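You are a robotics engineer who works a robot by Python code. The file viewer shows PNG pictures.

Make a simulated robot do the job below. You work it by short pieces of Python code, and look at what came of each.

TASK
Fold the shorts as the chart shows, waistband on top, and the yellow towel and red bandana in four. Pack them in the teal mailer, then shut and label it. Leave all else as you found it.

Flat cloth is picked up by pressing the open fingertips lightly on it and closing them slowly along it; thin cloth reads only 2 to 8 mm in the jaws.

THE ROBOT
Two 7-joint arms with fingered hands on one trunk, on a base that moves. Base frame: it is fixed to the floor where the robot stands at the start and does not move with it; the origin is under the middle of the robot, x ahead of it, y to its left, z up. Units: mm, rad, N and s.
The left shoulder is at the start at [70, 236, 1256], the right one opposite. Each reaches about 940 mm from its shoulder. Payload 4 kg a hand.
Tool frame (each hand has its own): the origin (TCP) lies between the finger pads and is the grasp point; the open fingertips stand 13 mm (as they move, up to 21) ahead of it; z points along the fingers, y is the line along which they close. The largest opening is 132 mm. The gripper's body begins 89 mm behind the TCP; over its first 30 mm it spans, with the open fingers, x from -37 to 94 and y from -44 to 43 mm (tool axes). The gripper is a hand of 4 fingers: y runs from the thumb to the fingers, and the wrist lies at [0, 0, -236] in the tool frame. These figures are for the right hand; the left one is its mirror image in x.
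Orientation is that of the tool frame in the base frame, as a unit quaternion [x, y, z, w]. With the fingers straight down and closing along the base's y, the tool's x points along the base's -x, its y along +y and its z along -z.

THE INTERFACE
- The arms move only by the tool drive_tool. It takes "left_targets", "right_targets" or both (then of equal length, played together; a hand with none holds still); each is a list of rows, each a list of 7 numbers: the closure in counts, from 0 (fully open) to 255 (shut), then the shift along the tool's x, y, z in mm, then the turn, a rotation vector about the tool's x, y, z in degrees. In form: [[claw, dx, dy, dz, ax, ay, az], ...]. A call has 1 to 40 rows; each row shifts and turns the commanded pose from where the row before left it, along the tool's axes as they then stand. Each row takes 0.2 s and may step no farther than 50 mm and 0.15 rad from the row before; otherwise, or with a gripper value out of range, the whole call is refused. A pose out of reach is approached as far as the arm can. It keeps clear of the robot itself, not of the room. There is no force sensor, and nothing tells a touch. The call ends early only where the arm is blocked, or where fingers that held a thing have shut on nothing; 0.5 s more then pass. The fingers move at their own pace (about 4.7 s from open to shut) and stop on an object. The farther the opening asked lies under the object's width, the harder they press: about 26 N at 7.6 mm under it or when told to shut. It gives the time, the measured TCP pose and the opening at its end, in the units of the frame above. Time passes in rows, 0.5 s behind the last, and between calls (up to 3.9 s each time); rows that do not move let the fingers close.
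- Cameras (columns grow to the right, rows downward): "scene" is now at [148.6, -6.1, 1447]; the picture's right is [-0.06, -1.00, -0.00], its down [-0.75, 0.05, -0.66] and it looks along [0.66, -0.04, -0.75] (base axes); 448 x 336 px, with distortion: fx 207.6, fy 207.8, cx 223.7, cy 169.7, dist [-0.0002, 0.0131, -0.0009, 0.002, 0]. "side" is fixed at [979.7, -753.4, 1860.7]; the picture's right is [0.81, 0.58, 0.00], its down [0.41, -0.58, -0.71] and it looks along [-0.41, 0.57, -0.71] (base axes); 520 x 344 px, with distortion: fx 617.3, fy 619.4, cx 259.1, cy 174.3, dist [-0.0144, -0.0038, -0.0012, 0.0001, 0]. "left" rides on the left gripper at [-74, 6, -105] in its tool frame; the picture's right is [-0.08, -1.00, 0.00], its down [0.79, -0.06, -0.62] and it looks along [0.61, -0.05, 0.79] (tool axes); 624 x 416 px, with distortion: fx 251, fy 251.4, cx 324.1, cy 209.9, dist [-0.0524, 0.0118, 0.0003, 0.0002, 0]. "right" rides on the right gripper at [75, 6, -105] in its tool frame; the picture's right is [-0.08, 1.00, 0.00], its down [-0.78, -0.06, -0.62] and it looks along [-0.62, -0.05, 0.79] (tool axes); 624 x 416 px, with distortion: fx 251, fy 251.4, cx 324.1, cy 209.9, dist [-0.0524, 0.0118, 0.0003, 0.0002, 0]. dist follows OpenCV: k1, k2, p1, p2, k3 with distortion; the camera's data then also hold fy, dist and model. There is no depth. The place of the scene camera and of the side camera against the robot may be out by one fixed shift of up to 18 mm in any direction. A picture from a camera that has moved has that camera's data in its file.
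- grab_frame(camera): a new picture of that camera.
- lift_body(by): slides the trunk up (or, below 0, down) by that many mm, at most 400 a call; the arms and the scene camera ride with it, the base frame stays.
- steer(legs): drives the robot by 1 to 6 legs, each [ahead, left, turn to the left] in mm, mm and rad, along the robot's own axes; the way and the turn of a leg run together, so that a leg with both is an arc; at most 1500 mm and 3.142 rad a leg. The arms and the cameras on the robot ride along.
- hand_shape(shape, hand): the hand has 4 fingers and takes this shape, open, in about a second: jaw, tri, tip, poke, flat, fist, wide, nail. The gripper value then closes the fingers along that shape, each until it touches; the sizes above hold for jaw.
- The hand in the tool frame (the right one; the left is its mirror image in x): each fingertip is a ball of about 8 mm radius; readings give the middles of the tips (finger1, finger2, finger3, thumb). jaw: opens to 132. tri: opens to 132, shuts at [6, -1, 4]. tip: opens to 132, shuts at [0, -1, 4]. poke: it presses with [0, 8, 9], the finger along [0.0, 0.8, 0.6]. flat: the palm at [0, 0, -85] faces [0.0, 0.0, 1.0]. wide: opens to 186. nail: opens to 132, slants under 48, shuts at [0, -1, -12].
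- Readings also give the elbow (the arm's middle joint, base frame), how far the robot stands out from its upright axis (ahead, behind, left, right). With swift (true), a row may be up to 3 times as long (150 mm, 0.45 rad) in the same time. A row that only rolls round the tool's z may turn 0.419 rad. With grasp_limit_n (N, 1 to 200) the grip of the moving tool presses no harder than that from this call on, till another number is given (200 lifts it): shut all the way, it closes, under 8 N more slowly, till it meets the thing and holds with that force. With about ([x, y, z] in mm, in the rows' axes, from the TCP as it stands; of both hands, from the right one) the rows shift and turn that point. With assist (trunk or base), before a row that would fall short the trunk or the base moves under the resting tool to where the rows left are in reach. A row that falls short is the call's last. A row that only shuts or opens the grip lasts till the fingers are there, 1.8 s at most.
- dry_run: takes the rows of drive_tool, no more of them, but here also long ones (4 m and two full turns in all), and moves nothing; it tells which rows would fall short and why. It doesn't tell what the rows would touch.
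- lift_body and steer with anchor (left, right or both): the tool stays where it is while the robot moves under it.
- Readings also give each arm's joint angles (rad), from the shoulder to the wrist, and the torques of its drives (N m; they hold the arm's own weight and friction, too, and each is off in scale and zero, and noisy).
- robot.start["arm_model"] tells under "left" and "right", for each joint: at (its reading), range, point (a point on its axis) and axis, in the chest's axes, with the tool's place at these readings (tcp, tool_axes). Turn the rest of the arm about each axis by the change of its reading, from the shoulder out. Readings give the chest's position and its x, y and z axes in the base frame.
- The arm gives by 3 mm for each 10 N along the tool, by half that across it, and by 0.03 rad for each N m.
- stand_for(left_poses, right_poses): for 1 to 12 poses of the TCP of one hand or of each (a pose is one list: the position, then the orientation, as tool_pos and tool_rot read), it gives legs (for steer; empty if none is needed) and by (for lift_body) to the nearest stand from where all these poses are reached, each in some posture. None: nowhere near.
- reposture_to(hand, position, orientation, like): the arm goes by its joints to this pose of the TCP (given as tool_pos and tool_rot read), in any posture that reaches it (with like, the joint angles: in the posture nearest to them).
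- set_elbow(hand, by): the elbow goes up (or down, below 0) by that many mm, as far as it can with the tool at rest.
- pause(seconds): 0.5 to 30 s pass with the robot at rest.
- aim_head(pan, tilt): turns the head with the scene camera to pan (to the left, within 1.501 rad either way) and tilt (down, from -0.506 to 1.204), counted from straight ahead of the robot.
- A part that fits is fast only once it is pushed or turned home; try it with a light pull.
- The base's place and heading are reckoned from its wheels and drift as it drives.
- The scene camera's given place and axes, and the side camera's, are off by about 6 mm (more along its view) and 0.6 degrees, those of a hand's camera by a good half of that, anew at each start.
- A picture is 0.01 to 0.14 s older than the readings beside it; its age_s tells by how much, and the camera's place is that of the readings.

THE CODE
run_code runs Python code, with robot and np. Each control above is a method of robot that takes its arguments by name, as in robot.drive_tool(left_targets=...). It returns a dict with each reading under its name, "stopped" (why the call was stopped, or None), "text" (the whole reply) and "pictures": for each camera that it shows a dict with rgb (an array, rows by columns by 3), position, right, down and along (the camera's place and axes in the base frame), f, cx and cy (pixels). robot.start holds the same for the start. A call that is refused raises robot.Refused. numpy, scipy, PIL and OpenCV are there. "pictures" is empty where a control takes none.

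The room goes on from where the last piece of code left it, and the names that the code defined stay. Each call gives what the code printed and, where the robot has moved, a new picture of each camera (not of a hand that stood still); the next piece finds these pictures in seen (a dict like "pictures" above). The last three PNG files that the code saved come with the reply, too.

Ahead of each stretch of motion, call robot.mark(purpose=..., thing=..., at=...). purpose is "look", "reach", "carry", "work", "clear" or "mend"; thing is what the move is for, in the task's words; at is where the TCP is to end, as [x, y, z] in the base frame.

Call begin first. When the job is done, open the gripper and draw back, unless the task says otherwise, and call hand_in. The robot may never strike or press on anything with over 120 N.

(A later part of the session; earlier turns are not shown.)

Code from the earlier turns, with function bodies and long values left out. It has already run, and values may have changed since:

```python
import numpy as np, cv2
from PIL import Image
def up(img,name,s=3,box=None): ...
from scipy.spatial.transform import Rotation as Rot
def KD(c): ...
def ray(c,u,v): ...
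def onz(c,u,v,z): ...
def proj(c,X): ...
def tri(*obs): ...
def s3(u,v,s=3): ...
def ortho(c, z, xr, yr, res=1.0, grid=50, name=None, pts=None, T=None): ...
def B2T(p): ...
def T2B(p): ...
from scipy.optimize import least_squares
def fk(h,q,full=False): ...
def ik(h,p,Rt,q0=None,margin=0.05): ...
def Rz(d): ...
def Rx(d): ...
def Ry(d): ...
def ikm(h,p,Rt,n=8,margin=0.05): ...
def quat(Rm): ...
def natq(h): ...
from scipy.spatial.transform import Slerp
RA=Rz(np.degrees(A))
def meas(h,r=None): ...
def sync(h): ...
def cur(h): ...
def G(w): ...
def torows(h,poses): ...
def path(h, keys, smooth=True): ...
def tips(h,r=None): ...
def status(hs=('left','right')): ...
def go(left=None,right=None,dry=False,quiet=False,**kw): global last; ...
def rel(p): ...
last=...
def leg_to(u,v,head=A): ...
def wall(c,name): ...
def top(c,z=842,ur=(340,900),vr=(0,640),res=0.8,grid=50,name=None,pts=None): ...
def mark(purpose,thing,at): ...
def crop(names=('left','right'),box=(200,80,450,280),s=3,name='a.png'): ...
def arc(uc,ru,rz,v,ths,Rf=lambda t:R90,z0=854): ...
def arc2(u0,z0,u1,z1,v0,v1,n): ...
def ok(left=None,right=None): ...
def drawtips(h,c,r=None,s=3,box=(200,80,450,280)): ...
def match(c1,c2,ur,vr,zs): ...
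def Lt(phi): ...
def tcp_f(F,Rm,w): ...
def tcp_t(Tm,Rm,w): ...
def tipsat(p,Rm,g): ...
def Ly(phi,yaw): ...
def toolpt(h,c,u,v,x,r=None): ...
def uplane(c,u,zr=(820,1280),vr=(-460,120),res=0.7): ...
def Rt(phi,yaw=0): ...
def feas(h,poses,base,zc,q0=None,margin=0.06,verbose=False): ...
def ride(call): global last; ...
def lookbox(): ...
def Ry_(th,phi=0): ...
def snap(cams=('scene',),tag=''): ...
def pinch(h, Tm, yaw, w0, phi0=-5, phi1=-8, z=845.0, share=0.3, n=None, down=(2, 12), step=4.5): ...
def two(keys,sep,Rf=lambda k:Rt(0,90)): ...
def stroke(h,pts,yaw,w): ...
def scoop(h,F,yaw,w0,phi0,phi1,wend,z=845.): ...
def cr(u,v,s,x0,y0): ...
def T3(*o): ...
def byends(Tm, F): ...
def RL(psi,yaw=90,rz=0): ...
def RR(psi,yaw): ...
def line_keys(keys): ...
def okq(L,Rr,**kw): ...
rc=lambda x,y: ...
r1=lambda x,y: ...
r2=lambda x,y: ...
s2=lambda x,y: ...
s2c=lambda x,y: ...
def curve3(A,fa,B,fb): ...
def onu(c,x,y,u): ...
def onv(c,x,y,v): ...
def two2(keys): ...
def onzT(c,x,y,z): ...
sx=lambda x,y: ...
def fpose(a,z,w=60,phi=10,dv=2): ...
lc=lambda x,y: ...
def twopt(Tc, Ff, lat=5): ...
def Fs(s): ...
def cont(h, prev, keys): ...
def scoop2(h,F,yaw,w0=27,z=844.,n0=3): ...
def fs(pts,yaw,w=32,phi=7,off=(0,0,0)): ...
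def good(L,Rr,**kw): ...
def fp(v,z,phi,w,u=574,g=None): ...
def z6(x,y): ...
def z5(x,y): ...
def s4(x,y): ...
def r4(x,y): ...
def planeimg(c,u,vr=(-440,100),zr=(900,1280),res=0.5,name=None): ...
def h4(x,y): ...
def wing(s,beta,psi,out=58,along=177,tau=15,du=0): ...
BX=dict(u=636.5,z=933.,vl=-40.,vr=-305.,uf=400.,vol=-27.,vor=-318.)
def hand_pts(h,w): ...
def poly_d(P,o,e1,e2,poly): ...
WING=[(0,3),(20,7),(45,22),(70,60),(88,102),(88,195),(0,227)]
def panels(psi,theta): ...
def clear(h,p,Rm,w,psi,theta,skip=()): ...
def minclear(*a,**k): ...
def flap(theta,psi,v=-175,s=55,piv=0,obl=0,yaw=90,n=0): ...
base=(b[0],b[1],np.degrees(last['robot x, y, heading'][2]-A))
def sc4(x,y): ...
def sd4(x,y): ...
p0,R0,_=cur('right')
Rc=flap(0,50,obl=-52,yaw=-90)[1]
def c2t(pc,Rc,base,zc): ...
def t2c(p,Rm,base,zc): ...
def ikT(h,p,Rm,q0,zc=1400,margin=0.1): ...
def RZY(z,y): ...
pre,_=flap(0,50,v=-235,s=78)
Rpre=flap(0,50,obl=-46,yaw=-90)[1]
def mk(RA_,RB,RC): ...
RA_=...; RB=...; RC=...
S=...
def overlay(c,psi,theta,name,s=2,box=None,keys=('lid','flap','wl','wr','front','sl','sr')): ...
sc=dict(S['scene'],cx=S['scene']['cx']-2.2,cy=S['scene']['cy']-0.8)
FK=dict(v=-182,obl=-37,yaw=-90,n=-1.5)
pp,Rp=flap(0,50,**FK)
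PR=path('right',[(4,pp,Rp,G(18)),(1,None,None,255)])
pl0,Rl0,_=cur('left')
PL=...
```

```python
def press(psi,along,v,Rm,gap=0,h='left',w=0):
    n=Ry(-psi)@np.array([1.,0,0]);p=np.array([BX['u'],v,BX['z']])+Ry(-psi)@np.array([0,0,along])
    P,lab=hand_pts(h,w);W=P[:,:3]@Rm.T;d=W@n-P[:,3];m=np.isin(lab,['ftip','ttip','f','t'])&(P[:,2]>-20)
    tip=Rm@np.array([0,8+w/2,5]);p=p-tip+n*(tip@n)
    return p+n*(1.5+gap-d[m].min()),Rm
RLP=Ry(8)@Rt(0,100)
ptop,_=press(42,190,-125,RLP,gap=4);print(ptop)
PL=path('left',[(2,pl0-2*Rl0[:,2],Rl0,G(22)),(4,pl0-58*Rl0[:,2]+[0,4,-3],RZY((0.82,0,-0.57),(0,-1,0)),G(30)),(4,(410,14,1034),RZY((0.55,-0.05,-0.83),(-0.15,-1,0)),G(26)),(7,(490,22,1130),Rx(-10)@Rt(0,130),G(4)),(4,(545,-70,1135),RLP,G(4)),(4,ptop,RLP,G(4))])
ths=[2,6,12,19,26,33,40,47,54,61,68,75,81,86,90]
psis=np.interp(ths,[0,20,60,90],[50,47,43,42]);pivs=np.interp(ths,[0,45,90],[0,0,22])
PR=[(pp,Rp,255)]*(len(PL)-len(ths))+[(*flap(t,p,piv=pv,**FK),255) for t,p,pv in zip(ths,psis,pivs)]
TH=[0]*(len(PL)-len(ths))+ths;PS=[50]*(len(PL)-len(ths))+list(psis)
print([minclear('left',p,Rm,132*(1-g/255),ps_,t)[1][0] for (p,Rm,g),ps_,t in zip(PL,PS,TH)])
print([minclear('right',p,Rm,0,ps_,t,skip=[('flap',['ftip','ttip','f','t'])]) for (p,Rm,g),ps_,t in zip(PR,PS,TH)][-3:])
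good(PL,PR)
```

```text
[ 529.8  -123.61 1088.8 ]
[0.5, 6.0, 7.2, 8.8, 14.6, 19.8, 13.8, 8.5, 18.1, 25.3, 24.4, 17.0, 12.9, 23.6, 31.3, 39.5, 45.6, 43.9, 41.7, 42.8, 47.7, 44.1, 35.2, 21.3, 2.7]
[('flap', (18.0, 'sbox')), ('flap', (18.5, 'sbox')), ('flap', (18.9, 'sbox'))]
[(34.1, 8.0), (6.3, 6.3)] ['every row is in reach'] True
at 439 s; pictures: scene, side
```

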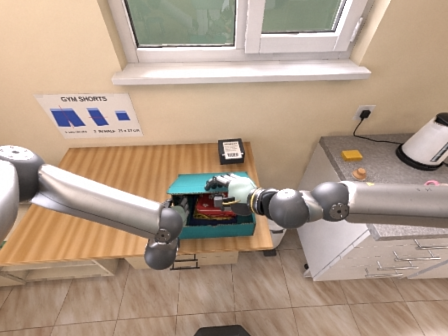

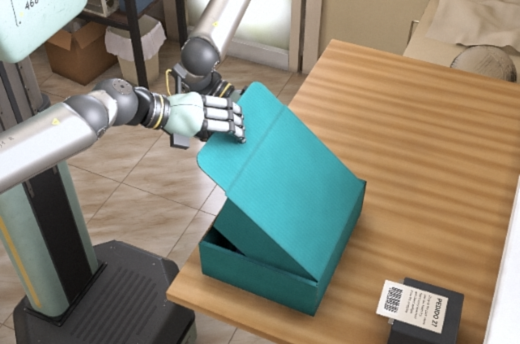

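```python
mark('work','mailer front flap',PR[-1][0])
go(left=PL,right=PR)
S=snap(['scene','side','left','right'])
sc=dict(S['scene'],cx=S['scene']['cx']-2.2,cy=S['scene']['cy']-0.8)
overlay(S['right'],42,90,'a.png',2);overlay(sc,42,90,'b.png',6,(140,130,300,260))
up(S['side']['rgb'],'c.png',4,(160,60,400,330))
```

```text
t 446.2 stopped None base [-39.6, -188.6, 0.211] chest z 1398.9
left p [ 528.24 -122.85 1089.4 ] err [-1.56  0.76  0.6 ] rot err deg [-0.1   0.03  0.19] w 4.1 g 247.0
   tips [[-22.2, 10.0, 4.7], [0.4, 10.4, 5.8], [22.4, 9.0, 4.8], [0.3, -11.7, 3.3]] q [1.845, 0.014, -2.178, 1.073, -1.232, 0.642, -0.358] elbow [ 330.35   41.4  1476.  ]
right p [ 439.24 -182.09 1069.8 ] err [-1.48 -0.09  1.56] rot err deg [0.59 0.44 0.06] w 1.3 g 255.0
   tips [[23.2, 13.9, 8.4], [0.5, 6.5, 4.9], [-22.8, 2.1, 3.3], [0.0, -11.3, 3.1]] q [0.613, 0.646, -1.796, 1.737, 1.112, 0.12, 0.524] elbow [ 158.64 -595.03 1153.  ]
at 446 s; pictures: scene, right, left, side, a.png, b.png, c.png
```

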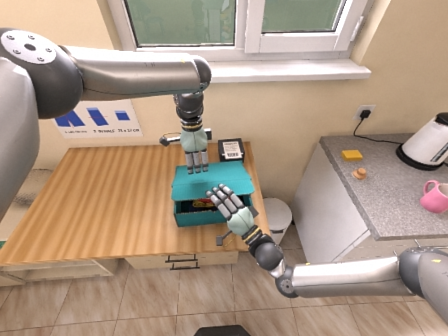

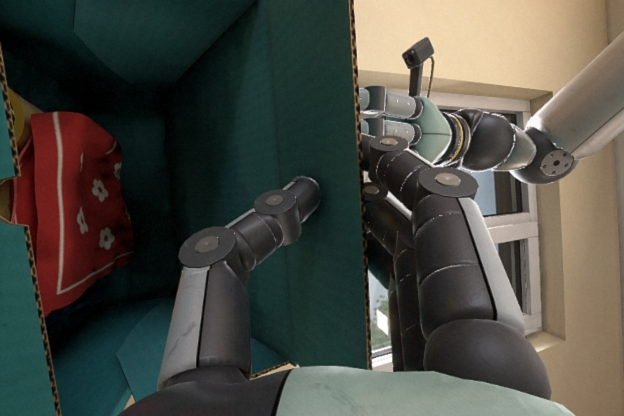

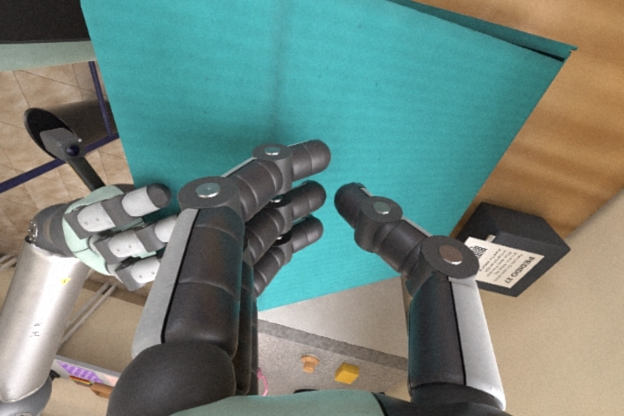

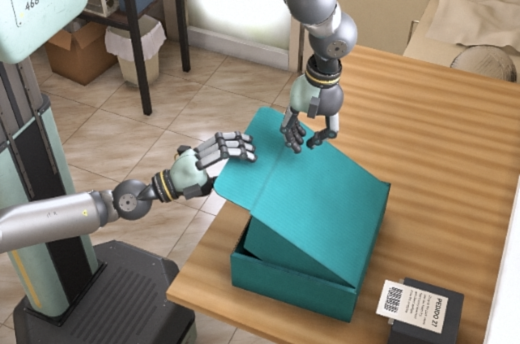

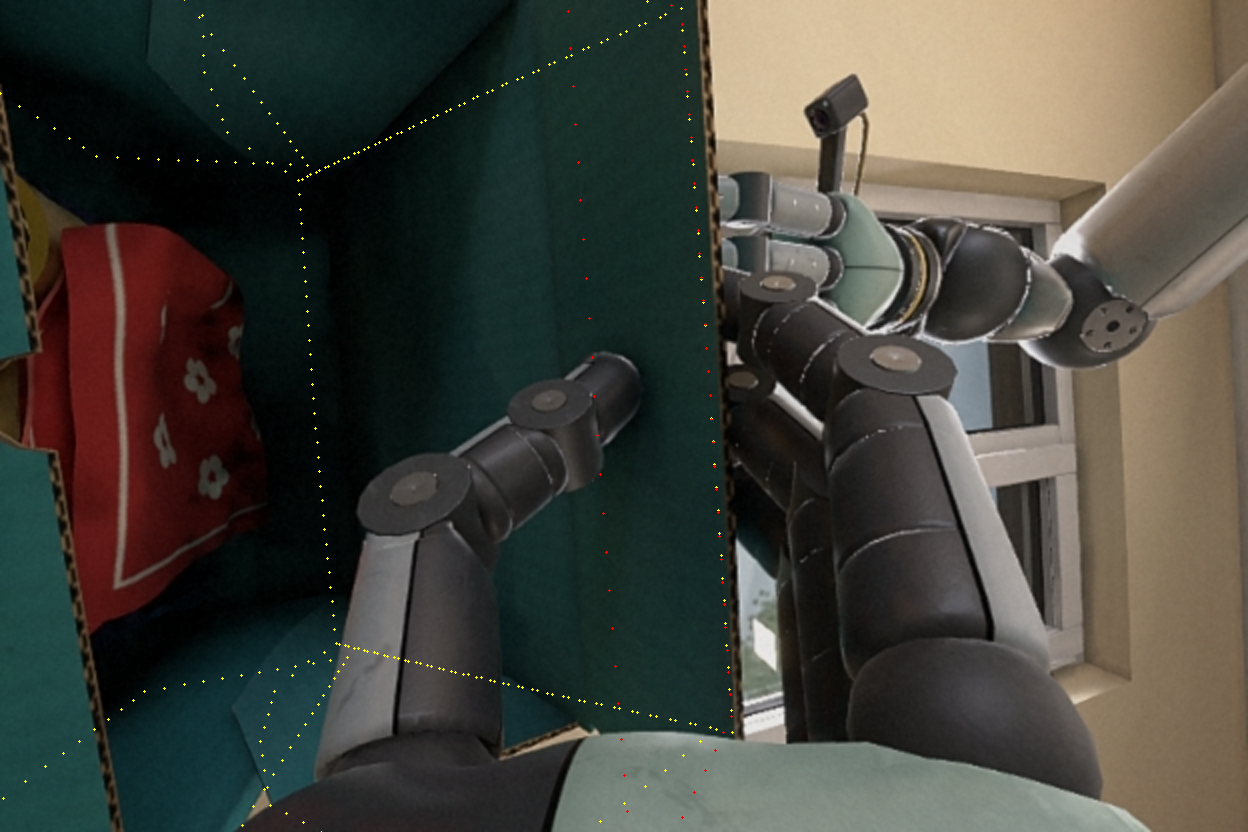

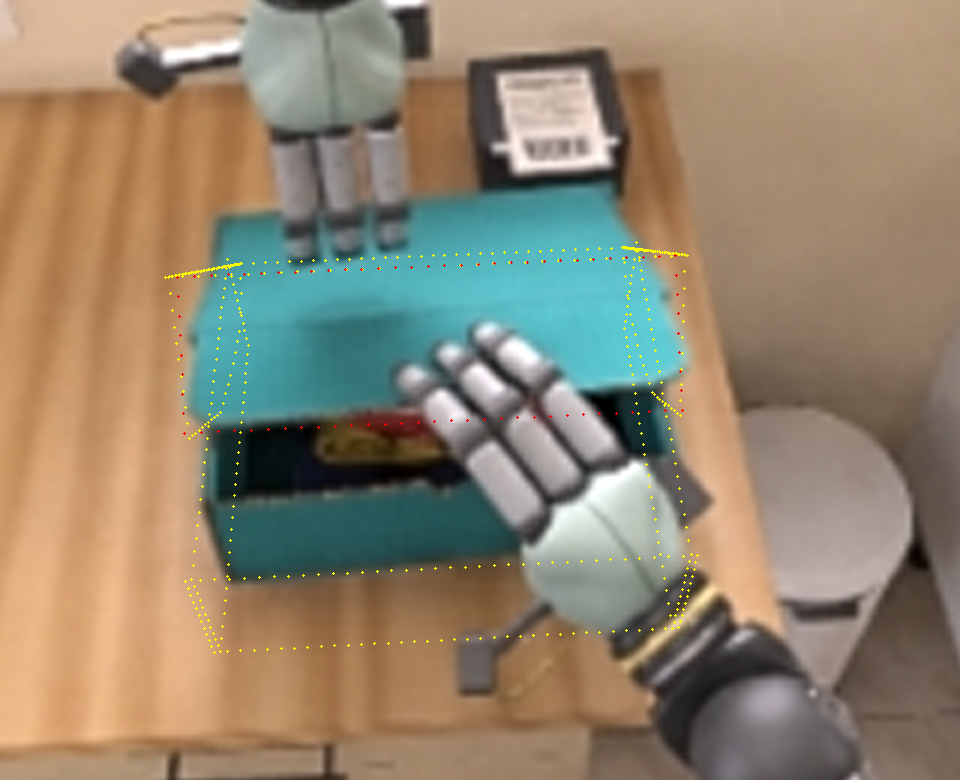

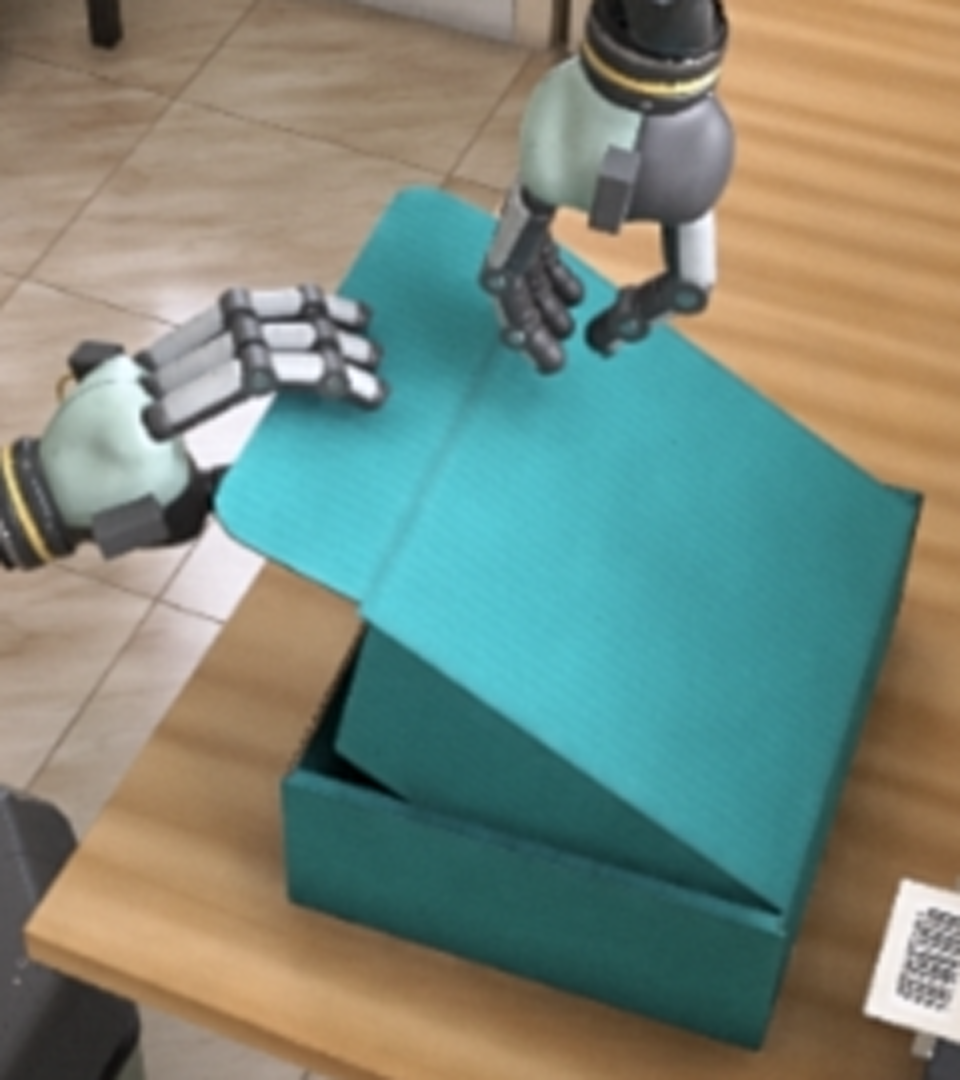

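```python
sd=S['side']
def c6(x,y): return (140+(x+.5)/6-.5,130+(y+.5)/6-.5)
def d4(x,y): return (160+(x+.5)/4-.5,60+(y+.5)/4-.5)
for nm,a,b,z in [('fr top',(158,732),(282,778),944),('fr bot',(172,852),(288,897),848),('br bot',(616,1024),(765,1048),848),('bl top',(826,485),(922,493),944)]:
    print(nm,onzT(sd,*d4(*a),z),onzT(sd,*d4(*b),z)-onzT(sd,*d4(*a),z))
for nm,a,z in [('fl bot',(232,580),839),('fl top',(205,503),936),('bl top',(216,218),936),('br top',(614,183),936)]: print(nm,onzT(sc,*c6(*a),z))
print('left cam: bl top',onzT(S['left'],568,50,936),'hinge l',onzT(S['left'],562,61,935))
Hs=onv(sd,*d4(360,608),-316);Os=onv(sd,*d4(780,912),-313);print(Hs,Os,np.linalg.norm((Hs-Os)[[0,2]]),np.degrees(np.arctan2(Os[0]-Hs[0],Hs[2]-Os[2])))
Fs=onv(sd,*d4(245,545),-311);print(Fs,np.degrees(np.arctan2(Hs[0]-Fs[0],Fs[2]-Hs[2])))
print(T3((sc,*c6(668,296)),(sd,*d4(360,608))))
print(last['right_joint torques'])
```

```text
fr top [ 405.4 -314.4  944. ] [65.4 -0.7  0. ]
fr bot [ 405.5 -313.9  848. ] [64.8 -0.8  0. ]
br bot [ 643.  -316.9  848. ] [68.4 16.   0. ]
bl top [646.5 -30.2 944. ] [47.1 14.5  0. ]
fl bot [447.9 -34.1 839. ]
fl top [449.2 -33.3 936. ]
bl top [677.7 -19.2 936. ]
br top [ 696.2 -305.8  936. ]
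left cam: bl top [684.8 -17.3 936. ] hinge l [686.7 -25.1 935. ]
[ 512.6 -316.  1082.9] [ 708.2 -313.   972.8] 224.45794706358703 60.62556039156814
[ 456.8 -311.  1092.3] 80.43780146167951
(array([ 499.65, -299.16, 1055.32]), [5.3, 5.3])
[12.51, 1.85, 6.73, 5.57, 1.43, 0.63, -0.4]
at 446 s; pictures: none, as the robot has not moved
```

```python
BP=dict(u=691.,v=-160.,yaw=3.5)   # middle of the lid's hinge
def bT(bp=None):
    bp=bp or BP;return np.array([bp['u'],bp['v'],0.]),Rz(bp['yaw'])
def panels(psi,theta,bp=None):
    o,M=bT(bp);ev=np.array([0,1.,0]);ez=np.array([0,0,1.]);eu=np.array([1.,0,0]);O=933.*ez;el=Ry(-psi)@ez;eo=Ry(-psi)@-eu;ef=Ry(-psi-theta)@ez
    D={};hw=132.5;ho=145.5;uf=-236.
    D['lid']=(O,ev,el,[(-hw,0),(hw,0),(hw,233),(-hw,233)])
    D['flap']=(O+233*el,ev,ef,[(-hw+6,0),(hw-6,0),(hw-6,79),(-hw+6,79)])
    D['wl']=(O+hw*ev,eo,el,WING);D['wr']=(O-hw*ev,eo,el,WING)
    D['front']=(uf*eu,ev,ez,[(-ho,839),(ho,839),(ho,936),(-ho,936)])
    D['back']=(0*eu,ev,ez,[(-ho,839),(ho,839),(ho,934),(-ho,934)])
    for k,v in(('sl',ho-2),('sr',-ho+2)): D[k]=(v*ev,eu,ez,[(uf,839),(0,839),(0,937),(uf,937)])
    D={k:(o+M@a,M@b,M@c,d) for k,(a,b,c,d) in D.items()}
    D['table']=(839*ez,eu,ev,[(362,-387),(950,-387),(950,598),(362,598)])
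    return D
def clear(h,p,Rm,w,psi,theta,skip=(),bp=None):
    P,lab=hand_pts(h,w);W=p+P[:,:3]@Rm.T;out={}
    for k,pn in panels(psi,theta,bp).items():
        d=poly_d(W,*pn)-P[:,3]
        for kk,ll in skip:
            if kk==k: d=np.where(np.isin(lab,ll),999,d)
        i=d.argmin();out[k]=(round(float(d[i]),1),str(lab[i]))
    return out
KS=('lid','flap','wl','wr','front','sl','sr','back')
overlay(S['right'],57,23,'a.png',2,keys=KS);overlay(sc,57,23,'b.png',6,(140,130,300,260),keys=KS);overlay(S['left'],57,23,'c.png',2,keys=KS)
```

```text
at 446 s; pictures: a.png, b.png, c.png
```

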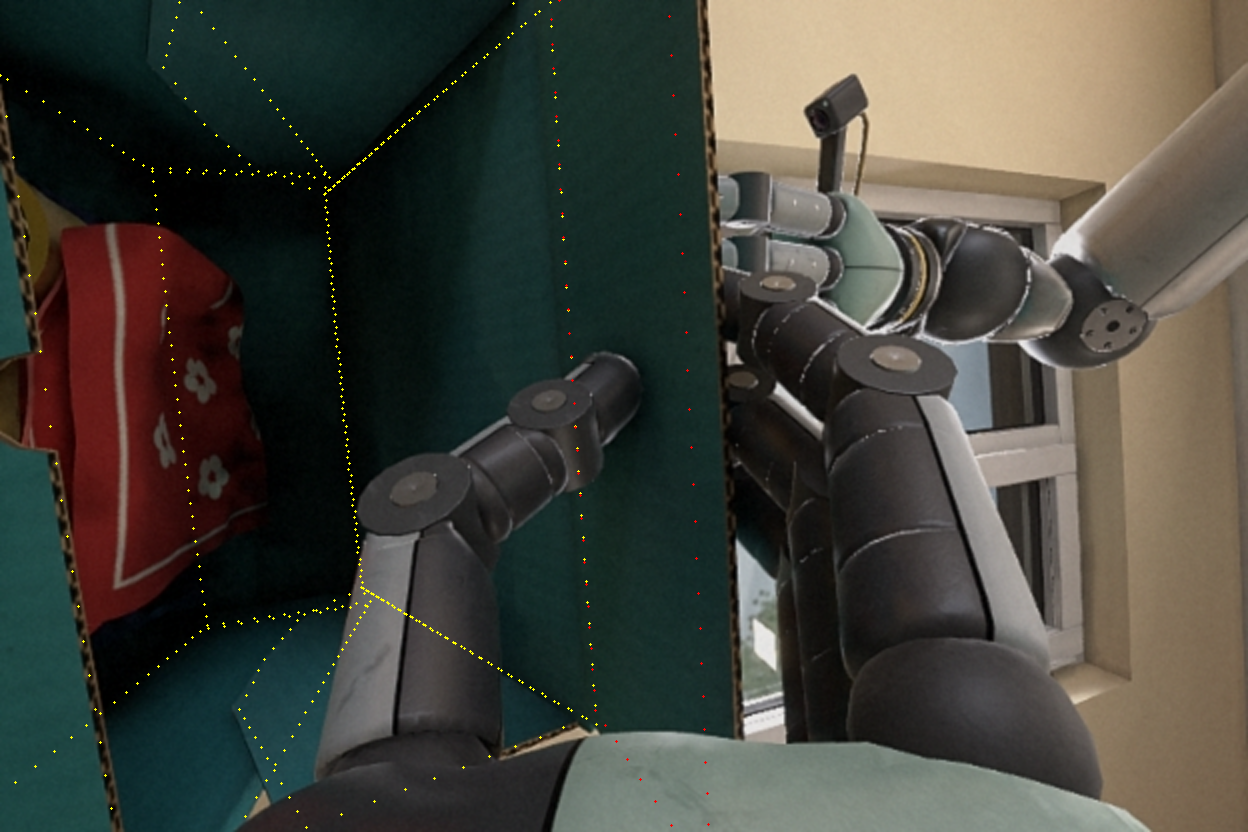

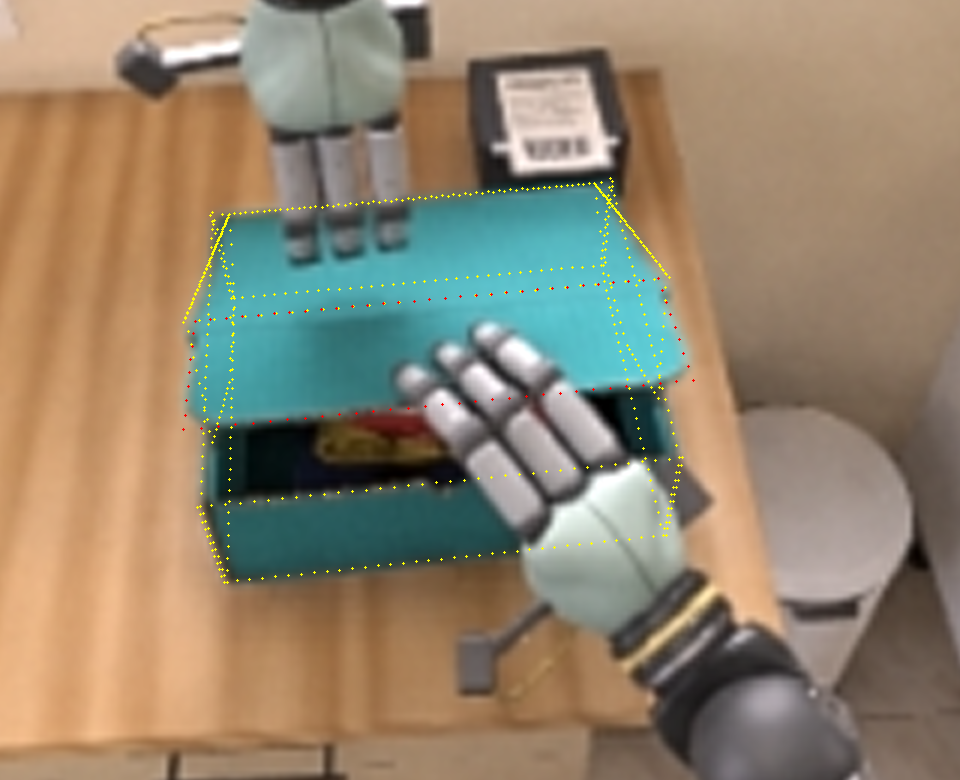

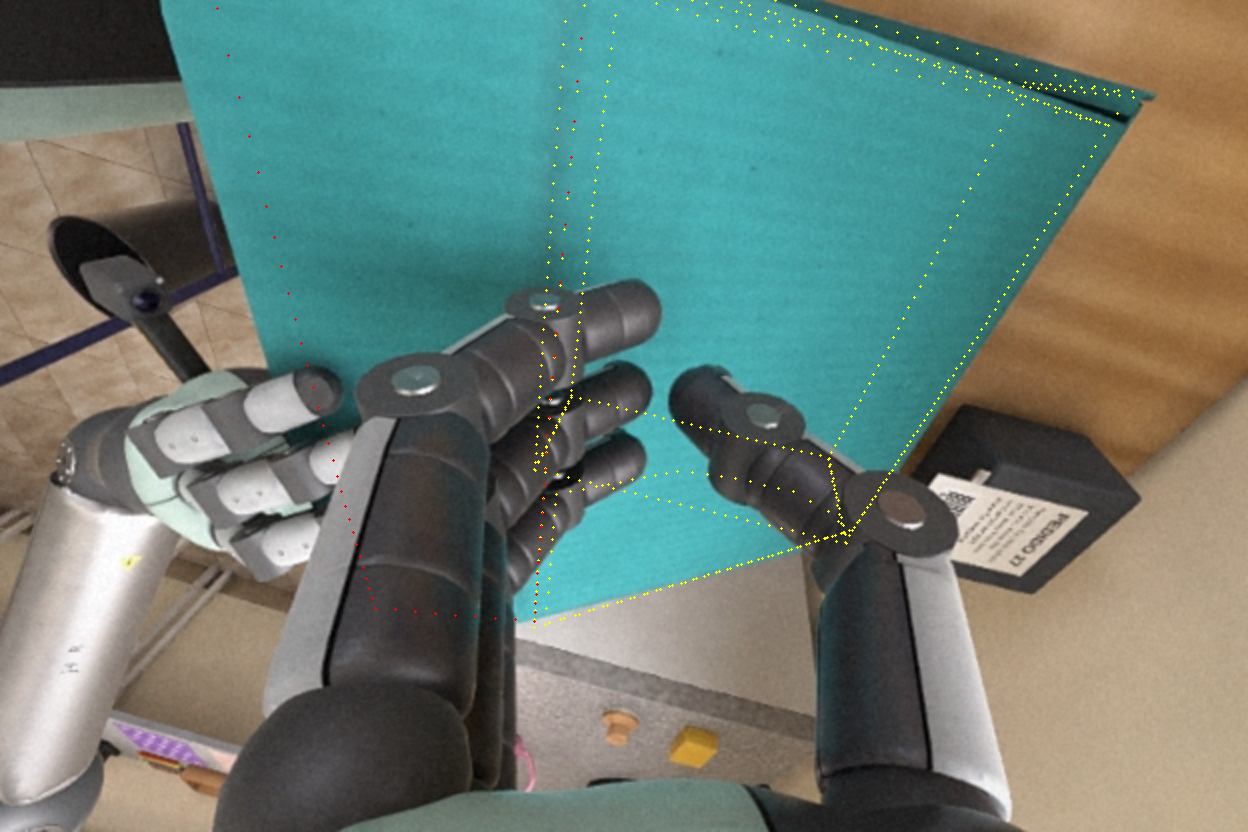

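```python
def lineres(c,xy,a,d):
    o,r=ray(c,*xy);o=B2T(o);r=RA.T@r;n=np.cross(r,d);n/=np.linalg.norm(n);return (a-o)@n
def ptres(c,xy,a):
    o,r=ray(c,*xy);o=B2T(o);r=RA.T@r;r=r/np.linalg.norm(r);e=a-o;return e-(e@r)*r
def fitbox(obs,x0,free,prior=None):
    names=['u','v','yaw','psi','theta','L1','L2','D','zf','zh']
    def geo(X):
        o=np.array([X['u'],X['v'],0]);M=Rz(X['yaw']);ez=np.array([0,0,1.]);O=X['zh']*ez;H=O+X['L1']*Ry(-X['psi'])@ez;F=H+X['L2']*Ry(-X['psi']-X['theta'])@ez
        g=dict(hinge=O,crease=H,edge=F,front=np.array([-X['D'],0,X['zf']]),fbot=np.array([-X['D']-1.5,0,839]))
        return {k:o+M@a for k,a in g.items()},M[:,1]
    def f(z):
        X=dict(x0);X.update(zip(free,z));g,ev=geo(X);r=[]
        for c,k,xy,wt,*vv in obs:
            if vv: r+=list(wt*ptres(c,xy,g[k]+vv[0]*ev))
            else: r.append(wt*lineres(c,xy,g[k],ev))
        for k,sg in (prior or {}).items(): r.append((X[k]-x0[k])/sg)
        return np.array(r)
    s=least_squares(f,[x0[k] for k in free]);X=dict(x0);X.update(zip(free,s.x.round(1)));return X,s.fun.round(1)
R_=S['right'];L=S['left'];h2=lambda x,y:((x+.5)/2-.5,(y+.5)/2-.5)
obs=[(R_,'edge',h2(703,0),1),(R_,'edge',h2(738,730),1),(R_,'crease',h2(532,20),1),(R_,'crease',h2(594,720),1),(R_,'front',h2(3,130),1),(R_,'front',h2(118,820),1),
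     (L,'edge',h2(162,0),1),(L,'edge',h2(265,370),1),(L,'crease',h2(570,10),1),(L,'crease',h2(545,280),1),(L,'hinge',h2(1150,95),.7,145.5),(L,'hinge',h2(920,440),.7),
     (sc,'crease',c6(192,342),.5,132.5),(sc,'crease',c6(668,296),.5,-132.5),(sc,'edge',c6(225,428),.5),(sc,'edge',c6(660,383),.5),(sc,'front',c6(215,503),.5),(sc,'front',c6(470,482),.5),(sc,'hinge',c6(216,218),.5,145.5),(sc,'hinge',c6(614,183),.5,-145.5),(sc,'fbot',c6(232,580),.5,145.5)]
X0=dict(u=691,v=-160,yaw=3.5,psi=58,theta=18,L1=233,L2=79,D=236,zf=936,zh=933)
X,r=fitbox(obs,X0,list(X0),dict(L1=3,L2=3,D=3,zf=2,zh=2));print(X,r)
```

```text
{'u': np.float64(694.1), 'v': np.float64(-161.7), 'yaw': np.float64(3.3), 'psi': np.float64(59.5), 'theta': np.float64(12.3), 'L1': np.float64(237.6), 'L2': np.float64(81.9), 'D': np.float64(237.6), 'zf': np.float64(935.1), 'zh': np.float64(934.0)} [ 1.3  0.9  2.1 -3.4  0.9 -0.9  0.1  2.4 -1.   0.1 -1.9 -1.5 -1.4 -1.   1.1  1.1  1.1  0.5 -1.4  0.7 -0.1 -1.  -0.2  1.   1.6  0.7  1.6  1.1 -0.2  1.1 -0.5
  1.9  0.1  1.5  1.   0.5 -0.5  0.5]
at 446 s; pictures: none, as the robot has not moved
```

```python
BP=dict(u=694.,v=-161.7,yaw=3.3);L1,L2=236.,81.
def panels(psi,theta,bp=None):
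    o,M=bT(bp);ev=np.array([0,1.,0]);ez=np.array([0,0,1.]);eu=np.array([1.,0,0]);O=934.*ez;el=Ry(-psi)@ez;eo=Ry(-psi)@-eu;ef=Ry(-psi-theta)@ez
    D={};hw=132.5;ho=145.5;uf=-238.
    D['lid']=(O,ev,el,[(-hw,0),(hw,0),(hw,L1),(-hw,L1)])
    D['flap']=(O+L1*el,ev,ef,[(-hw+6,0),(hw-6,0),(hw-6,L2),(-hw+6,L2)])
    D['wl']=(O+hw*ev,eo,el,WING);D['wr']=(O-hw*ev,eo,el,WING)
    D['front']=(uf*eu,ev,ez,[(-ho,839),(ho,839),(ho,935),(-ho,935)])
    D['back']=(0*eu,ev,ez,[(-ho,839),(ho,839),(ho,934),(-ho,934)])
    for k,v in(('sl',ho-2),('sr',-ho+2)): D[k]=(v*ev,eu,ez,[(uf,839),(0,839),(0,936),(uf,936)])
    D={k:(o+M@a,M@b,M@c,d) for k,(a,b,c,d) in D.items()}
    D['table']=(839*ez,eu,ev,[(362,-387),(950,-387),(950,598),(362,598)])
    return D
def cradle(bp,gap=0,w=70,dv=-42,phi=20,yaw=48,z=910):
    o,M=bT(bp);Rm=M@Rt(phi,yaw);Tm=o+M@np.array([9.5+gap,145.5+dv,z]);return tcp_t(Tm,Rm,w),Rm
for w in(70,80,90):
    for phi in(15,25):
        p,Rm=cradle(BP,w=w,phi=phi);print(w,phi,p.round(0),{k:v for k,v in clear('left',p,Rm,w,55,20).items() if v[0]<30},feas('left',[cradle(BP,gap=10,w=w,phi=phi)],base,1400))
```

```text
70 15 [663. -30. 902.] {'lid': (-2.7, 'palm'), 'wl': (-2.7, 'palm'), 'back': (0.0, 'ttip'), 'sl': (-8.7, 'ftip')} (np.float64(0.0), array([ 1.4 ,  0.02, -2.51,  0.5 , -0.52,  0.61, -1.24]))
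70 25 [665. -32. 894.] {'lid': (-13.8, 'sbox'), 'wl': (-12.5, 'sbox'), 'back': (-0.5, 't'), 'sl': (-10.0, 'f'), 'table': (23.2, 'ftip')} (np.float64(0.0), array([ 1.45,  0.19, -2.45,  0.79, -0.31,  0.36, -1.19]))
80 15 [660. -27. 901.] {'lid': (-4.6, 'sbox'), 'wl': (-1.7, 'palm'), 'back': (0.0, 'ttip'), 'sl': (-3.8, 'ftip')} (np.float64(0.0), array([ 1.42,  0.05, -2.51,  0.56, -0.51,  0.58, -1.22]))
80 25 [661. -29. 892.] {'lid': (-11.5, 'sbox'), 'wl': (-15.5, 'sbox'), 'back': (-1.4, 't'), 'sl': (-7.9, 'ftip'), 'table': (18.9, 'ftip')} (np.float64(0.0), array([ 1.45,  0.2 , -2.45,  0.82, -0.31,  0.34, -1.19]))
90 15 [656. -24. 899.] {'lid': (-7.7, 'sbox'), 'wl': (-4.8, 'sbox'), 'back': (0.0, 'ttip'), 'sl': (2.6, 'ftip')} (np.float64(0.0), array([ 1.43,  0.07, -2.51,  0.61, -0.5 ,  0.55, -1.21]))
90 25 [658. -26. 890.] {'lid': (-9.6, 'sbox'), 'wl': (-14.5, 'sbox'), 'back': (-2.2, 't'), 'sl': (-1.8, 'ftip'), 'table': (14.7, 'ftip')} (np.float64(0.0), array([ 1.45,  0.21, -2.45,  0.84, -0.3 ,  0.33, -1.2 ]))
at 446 s; pictures: none, as the robot has not moved
```

```python
def cradle(bp,gap=0,w=80,dv=-36,phi=10,yaw=55,a=25,z=912):
    o,M=bT(bp);Rm=M@Rx(-a)@Rt(phi,yaw);Tm=o+M@np.array([9.5+gap,145.5+dv,z]);return tcp_t(Tm,Rm,w),Rm
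res=[]
import itertools
for a,phi,yaw,w,dv in itertools.product((15,25,35),(0,10,20),(45,60,75),(70,90,110),(-25,-35)):
    p,Rm=cradle(BP,w=w,phi=phi,yaw=yaw,a=a,dv=dv)
    c=clear('left',p,Rm,w,50,20,skip=[('back',['ttip'])])
    if c['back'][0]>0 and c['sl'][0]>0 and min(c['lid'][0],c['wl'][0])>10 and c['table'][0]>8:
        f=feas('left',[cradle(BP,gap=8,w=w,phi=phi,yaw=yaw,a=a,dv=dv)],base,1400)
        res.append((a,phi,yaw,w,dv,p.round(0),{k:v for k,v in c.items() if v[0]<30},f[0],f[1][3].round(2)))
for r in res: print(r)
```

```text
at 446 s; pictures: none, as the robot has not moved
```

```python
for a,phi,yaw,w,dv in itertools.product((20,35),(0,12),(45,65),(70,100),(-25,)):
    p,Rm=cradle(BP,w=w,phi=phi,yaw=yaw,a=a,dv=dv,z=918)
    c=clear('left',p,Rm,w,50,20,skip=[('back',['ttip'])])
    f=feas('left',[cradle(BP,gap=8,w=w,phi=phi,yaw=yaw,a=a,dv=dv,z=918)],base,1400)
    print(a,phi,yaw,w,dv,p.round(0),{k:v for k,v in c.items() if v[0]<20},f[0],f[1][3].round(2))
```

```text
20 0 45 70 -25 [663. -12. 911.] {'lid': (5.5, 't'), 'wl': (12.7, 't'), 'back': (2.5, 't'), 'sl': (9.8, 'ftip')} 23.3 0.23
20 0 45 100 -25 [652.  -3. 907.] {'lid': (5.2, 't'), 'wl': (10.8, 't'), 'back': (2.3, 't'), 'sl': (15.4, 'ttip')} 15.2 0.23
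20 0 65 70 -25 [655. -24. 915.] {'lid': (6.7, 't'), 'wl': (-3.2, 'f'), 'back': (3.4, 't'), 'sl': (-9.8, 'f')} 15.2 0.24
20 0 65 100 -25 [641. -19. 913.] {'lid': (6.5, 't'), 'wl': (11.2, 't'), 'back': (3.1, 't'), 'sl': (-5.9, 'ftip')} 4.4 0.25
20 12 45 70 -25 [664. -15. 902.] {'lid': (3.8, 't'), 'wl': (8.5, 't'), 'back': (1.6, 't'), 'sl': (2.2, 'ftip')} 0.0 0.38
20 12 45 100 -25 [653.  -7. 895.] {'lid': (3.2, 't'), 'wl': (6.1, 't'), 'back': (1.4, 't'), 'sl': (10.0, 't'), 'table': (11.9, 'ftip')} 0.0 0.51
20 12 65 70 -25 [656. -28. 906.] {'lid': (2.5, 'sbox'), 'wl': (1.3, 'f'), 'back': (2.2, 't'), 'sl': (-10.9, 'f')} 0.0 0.66
20 12 65 100 -25 [642. -24. 901.] {'lid': (-1.3, 'sbox'), 'wl': (-1.3, 'sbox'), 'back': (2.0, 't'), 'sl': (-9.2, 'f')} 0.0 0.76
35 0 45 70 -25 [664. -15. 903.] {'lid': (5.5, 't'), 'wl': (10.3, 't'), 'back': (2.5, 't'), 'sl': (4.0, 'ftip')} 29.8 0.18
35 0 45 100 -25 [652.  -7. 897.] {'lid': (5.2, 't'), 'wl': (8.4, 't'), 'back': (2.3, 't'), 'sl': (10.2, 't'), 'table': (11.3, 'ftip')} 23.3 0.18
35 0 65 70 -25 [655. -26. 910.] {'lid': (6.8, 't'), 'wl': (-1.4, 'f'), 'back': (3.4, 't'), 'sl': (-9.1, 'f')} 19.0 0.18
35 0 65 100 -25 [641. -21. 906.] {'lid': (6.7, 't'), 'wl': (9.5, 't'), 'back': (3.1, 't'), 'sl': (-9.2, 'ftip')} 8.8 0.18
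35 12 45 70 -25 [664. -20. 895.] {'lid': (3.8, 't'), 'wl': (6.3, 't'), 'back': (1.6, 't'), 'sl': (-7.7, 'ftip'), 'table': (9.5, 'ftip')} 14.6 0.18
35 12 45 100 -25 [653. -14. 887.] {'lid': (2.6, 't'), 'wl': (4.2, 't'), 'back': (1.4, 't'), 'sl': (3.9, 't'), 'table': (-7.5, 'ftip')} 10.0 0.18
35 12 65 70 -25 [656. -31. 902.] {'lid': (5.2, 't'), 'wl': (3.5, 'f'), 'back': (2.2, 't'), 'sl': (-10.0, 'f')} 0.0 0.47
35 12 65 100 -25 [642. -29. 896.] {'lid': (3.3, 't'), 'wl': (4.7, 't'), 'back': (2.0, 't'), 'sl': (-10.7, 'f'), 'table': (8.5, 'ftip')} 0.0 0.61
at 446 s; pictures: none, as the robot has not moved
```

```python
CK=dict(a=22,phi=15,yaw=50,w=88,dv=-30,z=918)
pc,Rc_=cradle(BP,gap=3,**CK);print(pc,{k:v for k,v in clear('left',pc,Rc_,88,59.5,12).items() if v[0]<30})
sl=Slerp([0,1],Rot.from_matrix([cur('left')[1],Rc_]))
PL=path('left',[(4,(585,-40,1070),sl(0.45).as_matrix(),G(26)),(5,pc+[-6,24,85],sl(0.95).as_matrix(),G(56)),(4,pc+[4,10,42],Rc_,G(80)),(4,pc,Rc_,G(88))])
print([minclear('left',p,Rm,132*(1-g/255),59.5,12)[1][0] for p,Rm,g in PL])
mark('reach','mailer back corner',pc)
if good(PL,None):
    go(left=PL)
    S=snap(['scene','side','left','right'])
    sc=dict(S['scene'],cx=S['scene']['cx']-2.2,cy=S['scene']['cy']-0.8)
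    overlay(S['left'],59.5,12,'a.png',2,keys=KS)
    up(S['side']['rgb'],'c.png',4,(190,60,430,330))
```

```text
[658.04 -20.62 895.63] {'lid': (6.0, 't'), 'wl': (10.2, 't'), 'back': (3.0, 'ttip'), 'sl': (-4.1, 'ftip'), 'table': (11.8, 'ftip')}
[37.1, 39.2, 39.7, 39.6, 35.4, 25.3, 17.1, 17.3, 22.4, 17.5, 9.5, 5.9, 3.7, 1.4, -0.7, -2.6, -4.1]
[(29.1, 6.7)] ['every row is in reach'] True
t 450.0 stopped None base [-39.6, -188.6, 0.211] chest z 1398.7
left p [656.84 -18.34 896.9 ] err [-1.2   2.28  1.27] rot err deg [-0.33  0.02 -0.02] w 82.4 g 85.0
   tips [[-22.1, 48.9, 4.5], [-0.2, 49.2, 4.2], [22.8, 55.5, 5.4], [0.4, -55.8, 2.0]] q [1.344, 0.33, -2.196, 0.702, -0.314, 0.613, -1.325] elbow [ 314.26  149.68 1305.1 ]
at 450 s; pictures: scene, left, side, a.png, c.png
```

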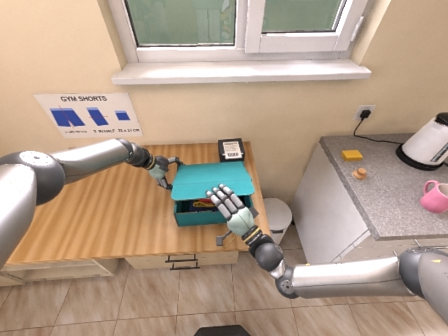

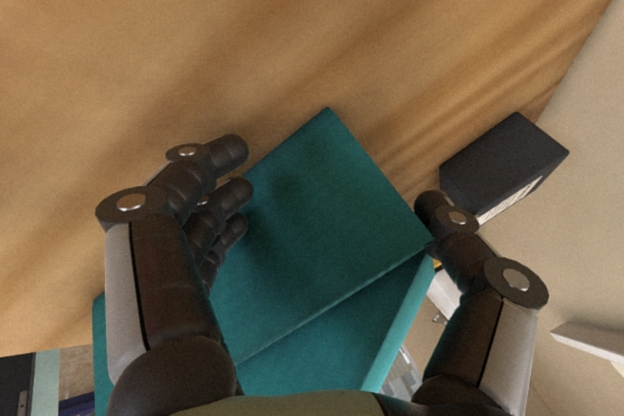

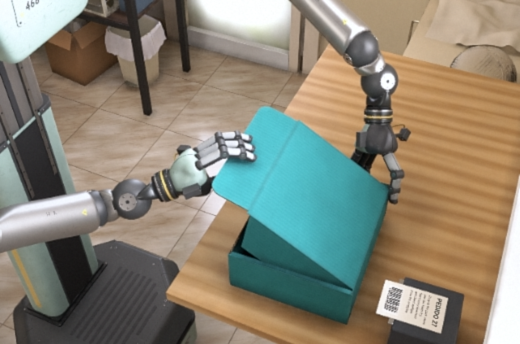

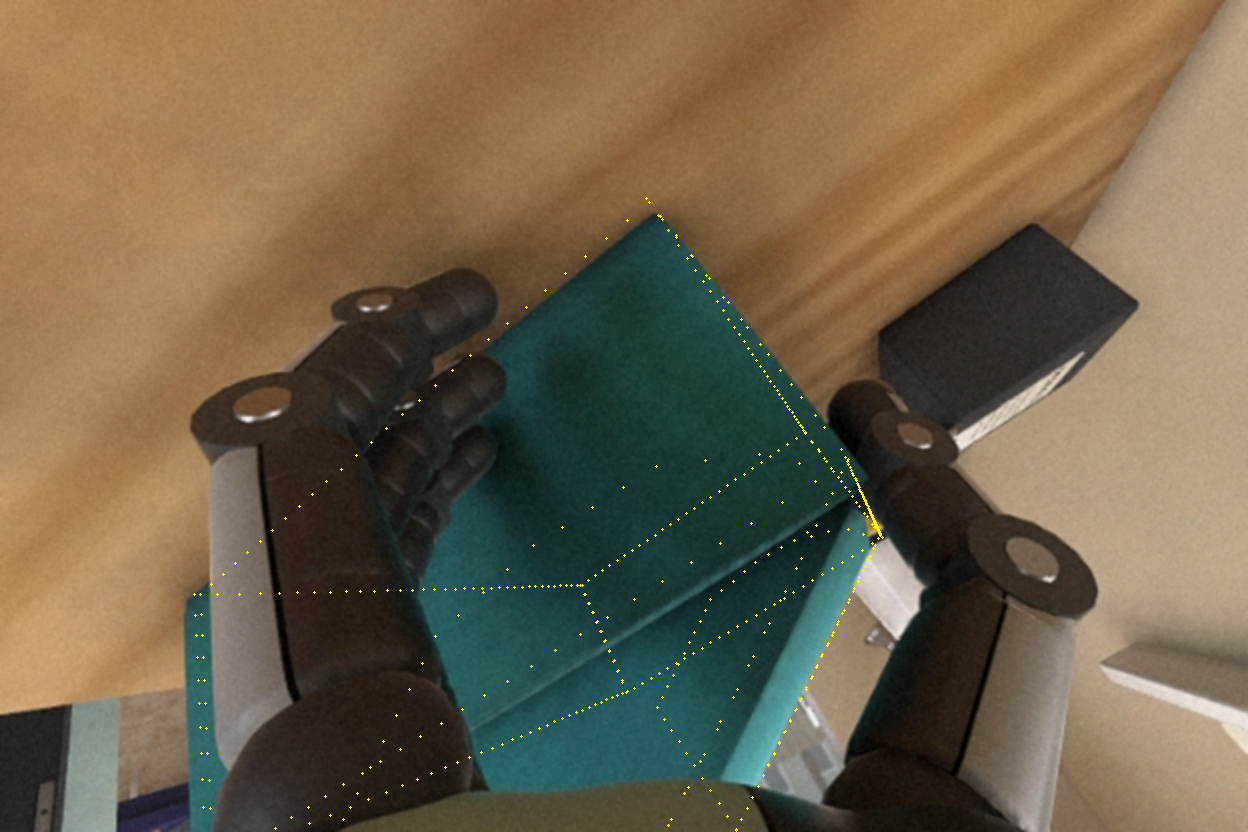

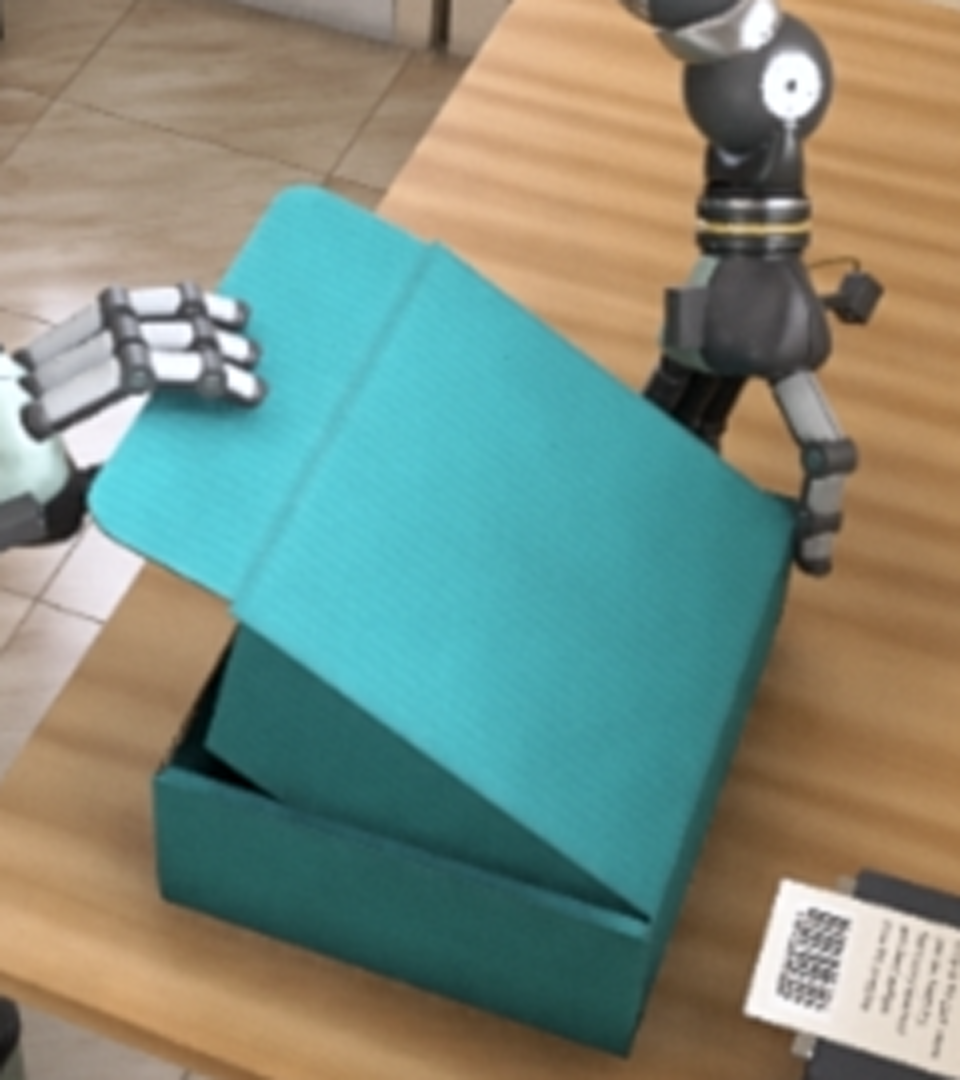

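```python
def flapb(bp,theta,psi,hd,s=52,lv=-8,obl=-37,n=-1.5,yawh=0):
    o,M=bT(bp);H=np.array([0,lv,934.])+Ry(-psi)@np.array([0,0,L1])
    return o+M@(H+Ry(-psi-theta)@np.array([n,0,s])),Rz(yawh)@Ry(-hd)@Rx(-obl)@Rt(0,-90)
b0=dict(u=692.5,v=-162.5,yaw=3.3)
print(flapb(b0,13,59.5,110)[0],cur('right')[0],cradle(b0,gap=3,**CK)[0],cur('left')[0])
dR=cur('right')[0]-flapb(b0,13,59.5,110)[0];dL=cur('left')[0]-cradle(b0,gap=3,**CK)[0]
def bi(a,b,t): return {k:a[k]*(1-t)+b[k]*t for k in a}
b1=dict(u=660.,v=-167.,yaw=1.8)
PL=[];PR=[];n=10
for i in range(1,n+1):
    t=i/n;th=13+(58-13)*t;ps_=59.5+(54-59.5)*t;bp=bi(b0,b1,t)
    p,Rm=flapb(bp,th,ps_,110+4*t);PR.append((p+dR*(1-t),Rm,255))
    p,Rm=cradle(bp,gap=3-5*min(1,2*t),**CK);PL.append((p+dL*(1-t),Rm,cur('left')[2]))
print(PR[-1][0],PL[-1][0],clear('right',*PR[-1][:2],0,54,58,bp=b1))
mark('work','mailer front flap',PR[-1][0])
if good(PL,PR):
    go(left=PL,right=PR,grasp_limit_n=200)
    S=snap(['scene','side','left','right'])
    sc=dict(S['scene'],cx=S['scene']['cx']-2.2,cy=S['scene']['cy']-0.8);BP=b1
    overlay(S['right'],54,58,'a.png',2,keys=KS);overlay(sc,54,58,'b.png',6,(140,130,300,260),keys=KS)
    up(S['side']['rgb'],'c.png',4,(170,60,410,330))
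```

```text
[ 439.99 -185.07 1067.99] [ 440.72 -182.   1068.24] [656.54 -21.42 895.63] [658.04 -20.62 895.63]
[ 421.79 -182.49 1051.85] [622.75 -25.18 895.63] {'lid': (26.2, 'ftip'), 'flap': (-3.6, 'ftip'), 'wl': (123.8, 'ftip'), 'wr': (80.1, 'palm'), 'front': (61.8, 't'), 'back': (244.8, 't'), 'sl': (167.1, 'ftip'), 'sr': (83.6, 'palm'), 'table': (125.1, 'wrist')}
[(4.1, 0.2), (3.5, 0.4)] ['every row is in reach'] True
t 452.5 stopped None base [-39.6, -188.6, 0.211] chest z 1398.8
left p [625.08 -19.26 898.2 ] err [2.33 5.92 2.57] rot err deg [-0.19  0.02  0.9 ] w 88.9 g 85.0
   tips [[-22.1, 50.4, 5.5], [0.1, 49.8, 6.1], [23.2, 54.4, 5.3], [0.7, -58.0, 3.1]] q [1.391, 0.44, -2.183, 0.946, -0.323, 0.483, -1.335] elbow [ 306.67  186.21 1322.9 ]
right p [ 417.41 -182.44 1053.8 ] err [-4.38  0.05  1.95] rot err deg [0.24 0.16 0.03] w 1.4 g 255.0
   tips [[23.0, 7.9, 3.5], [0.5, 5.1, 5.6], [-23.3, 2.8, 3.0], [-0.4, -10.2, 2.6]] q [0.552, 0.613, -1.805, 1.66, 1.18, 0.225, 0.49] elbow [ 146.37 -585.31 1138.  ]
at 452 s; pictures: scene, right, left, side, a.png, b.png, c.png
```

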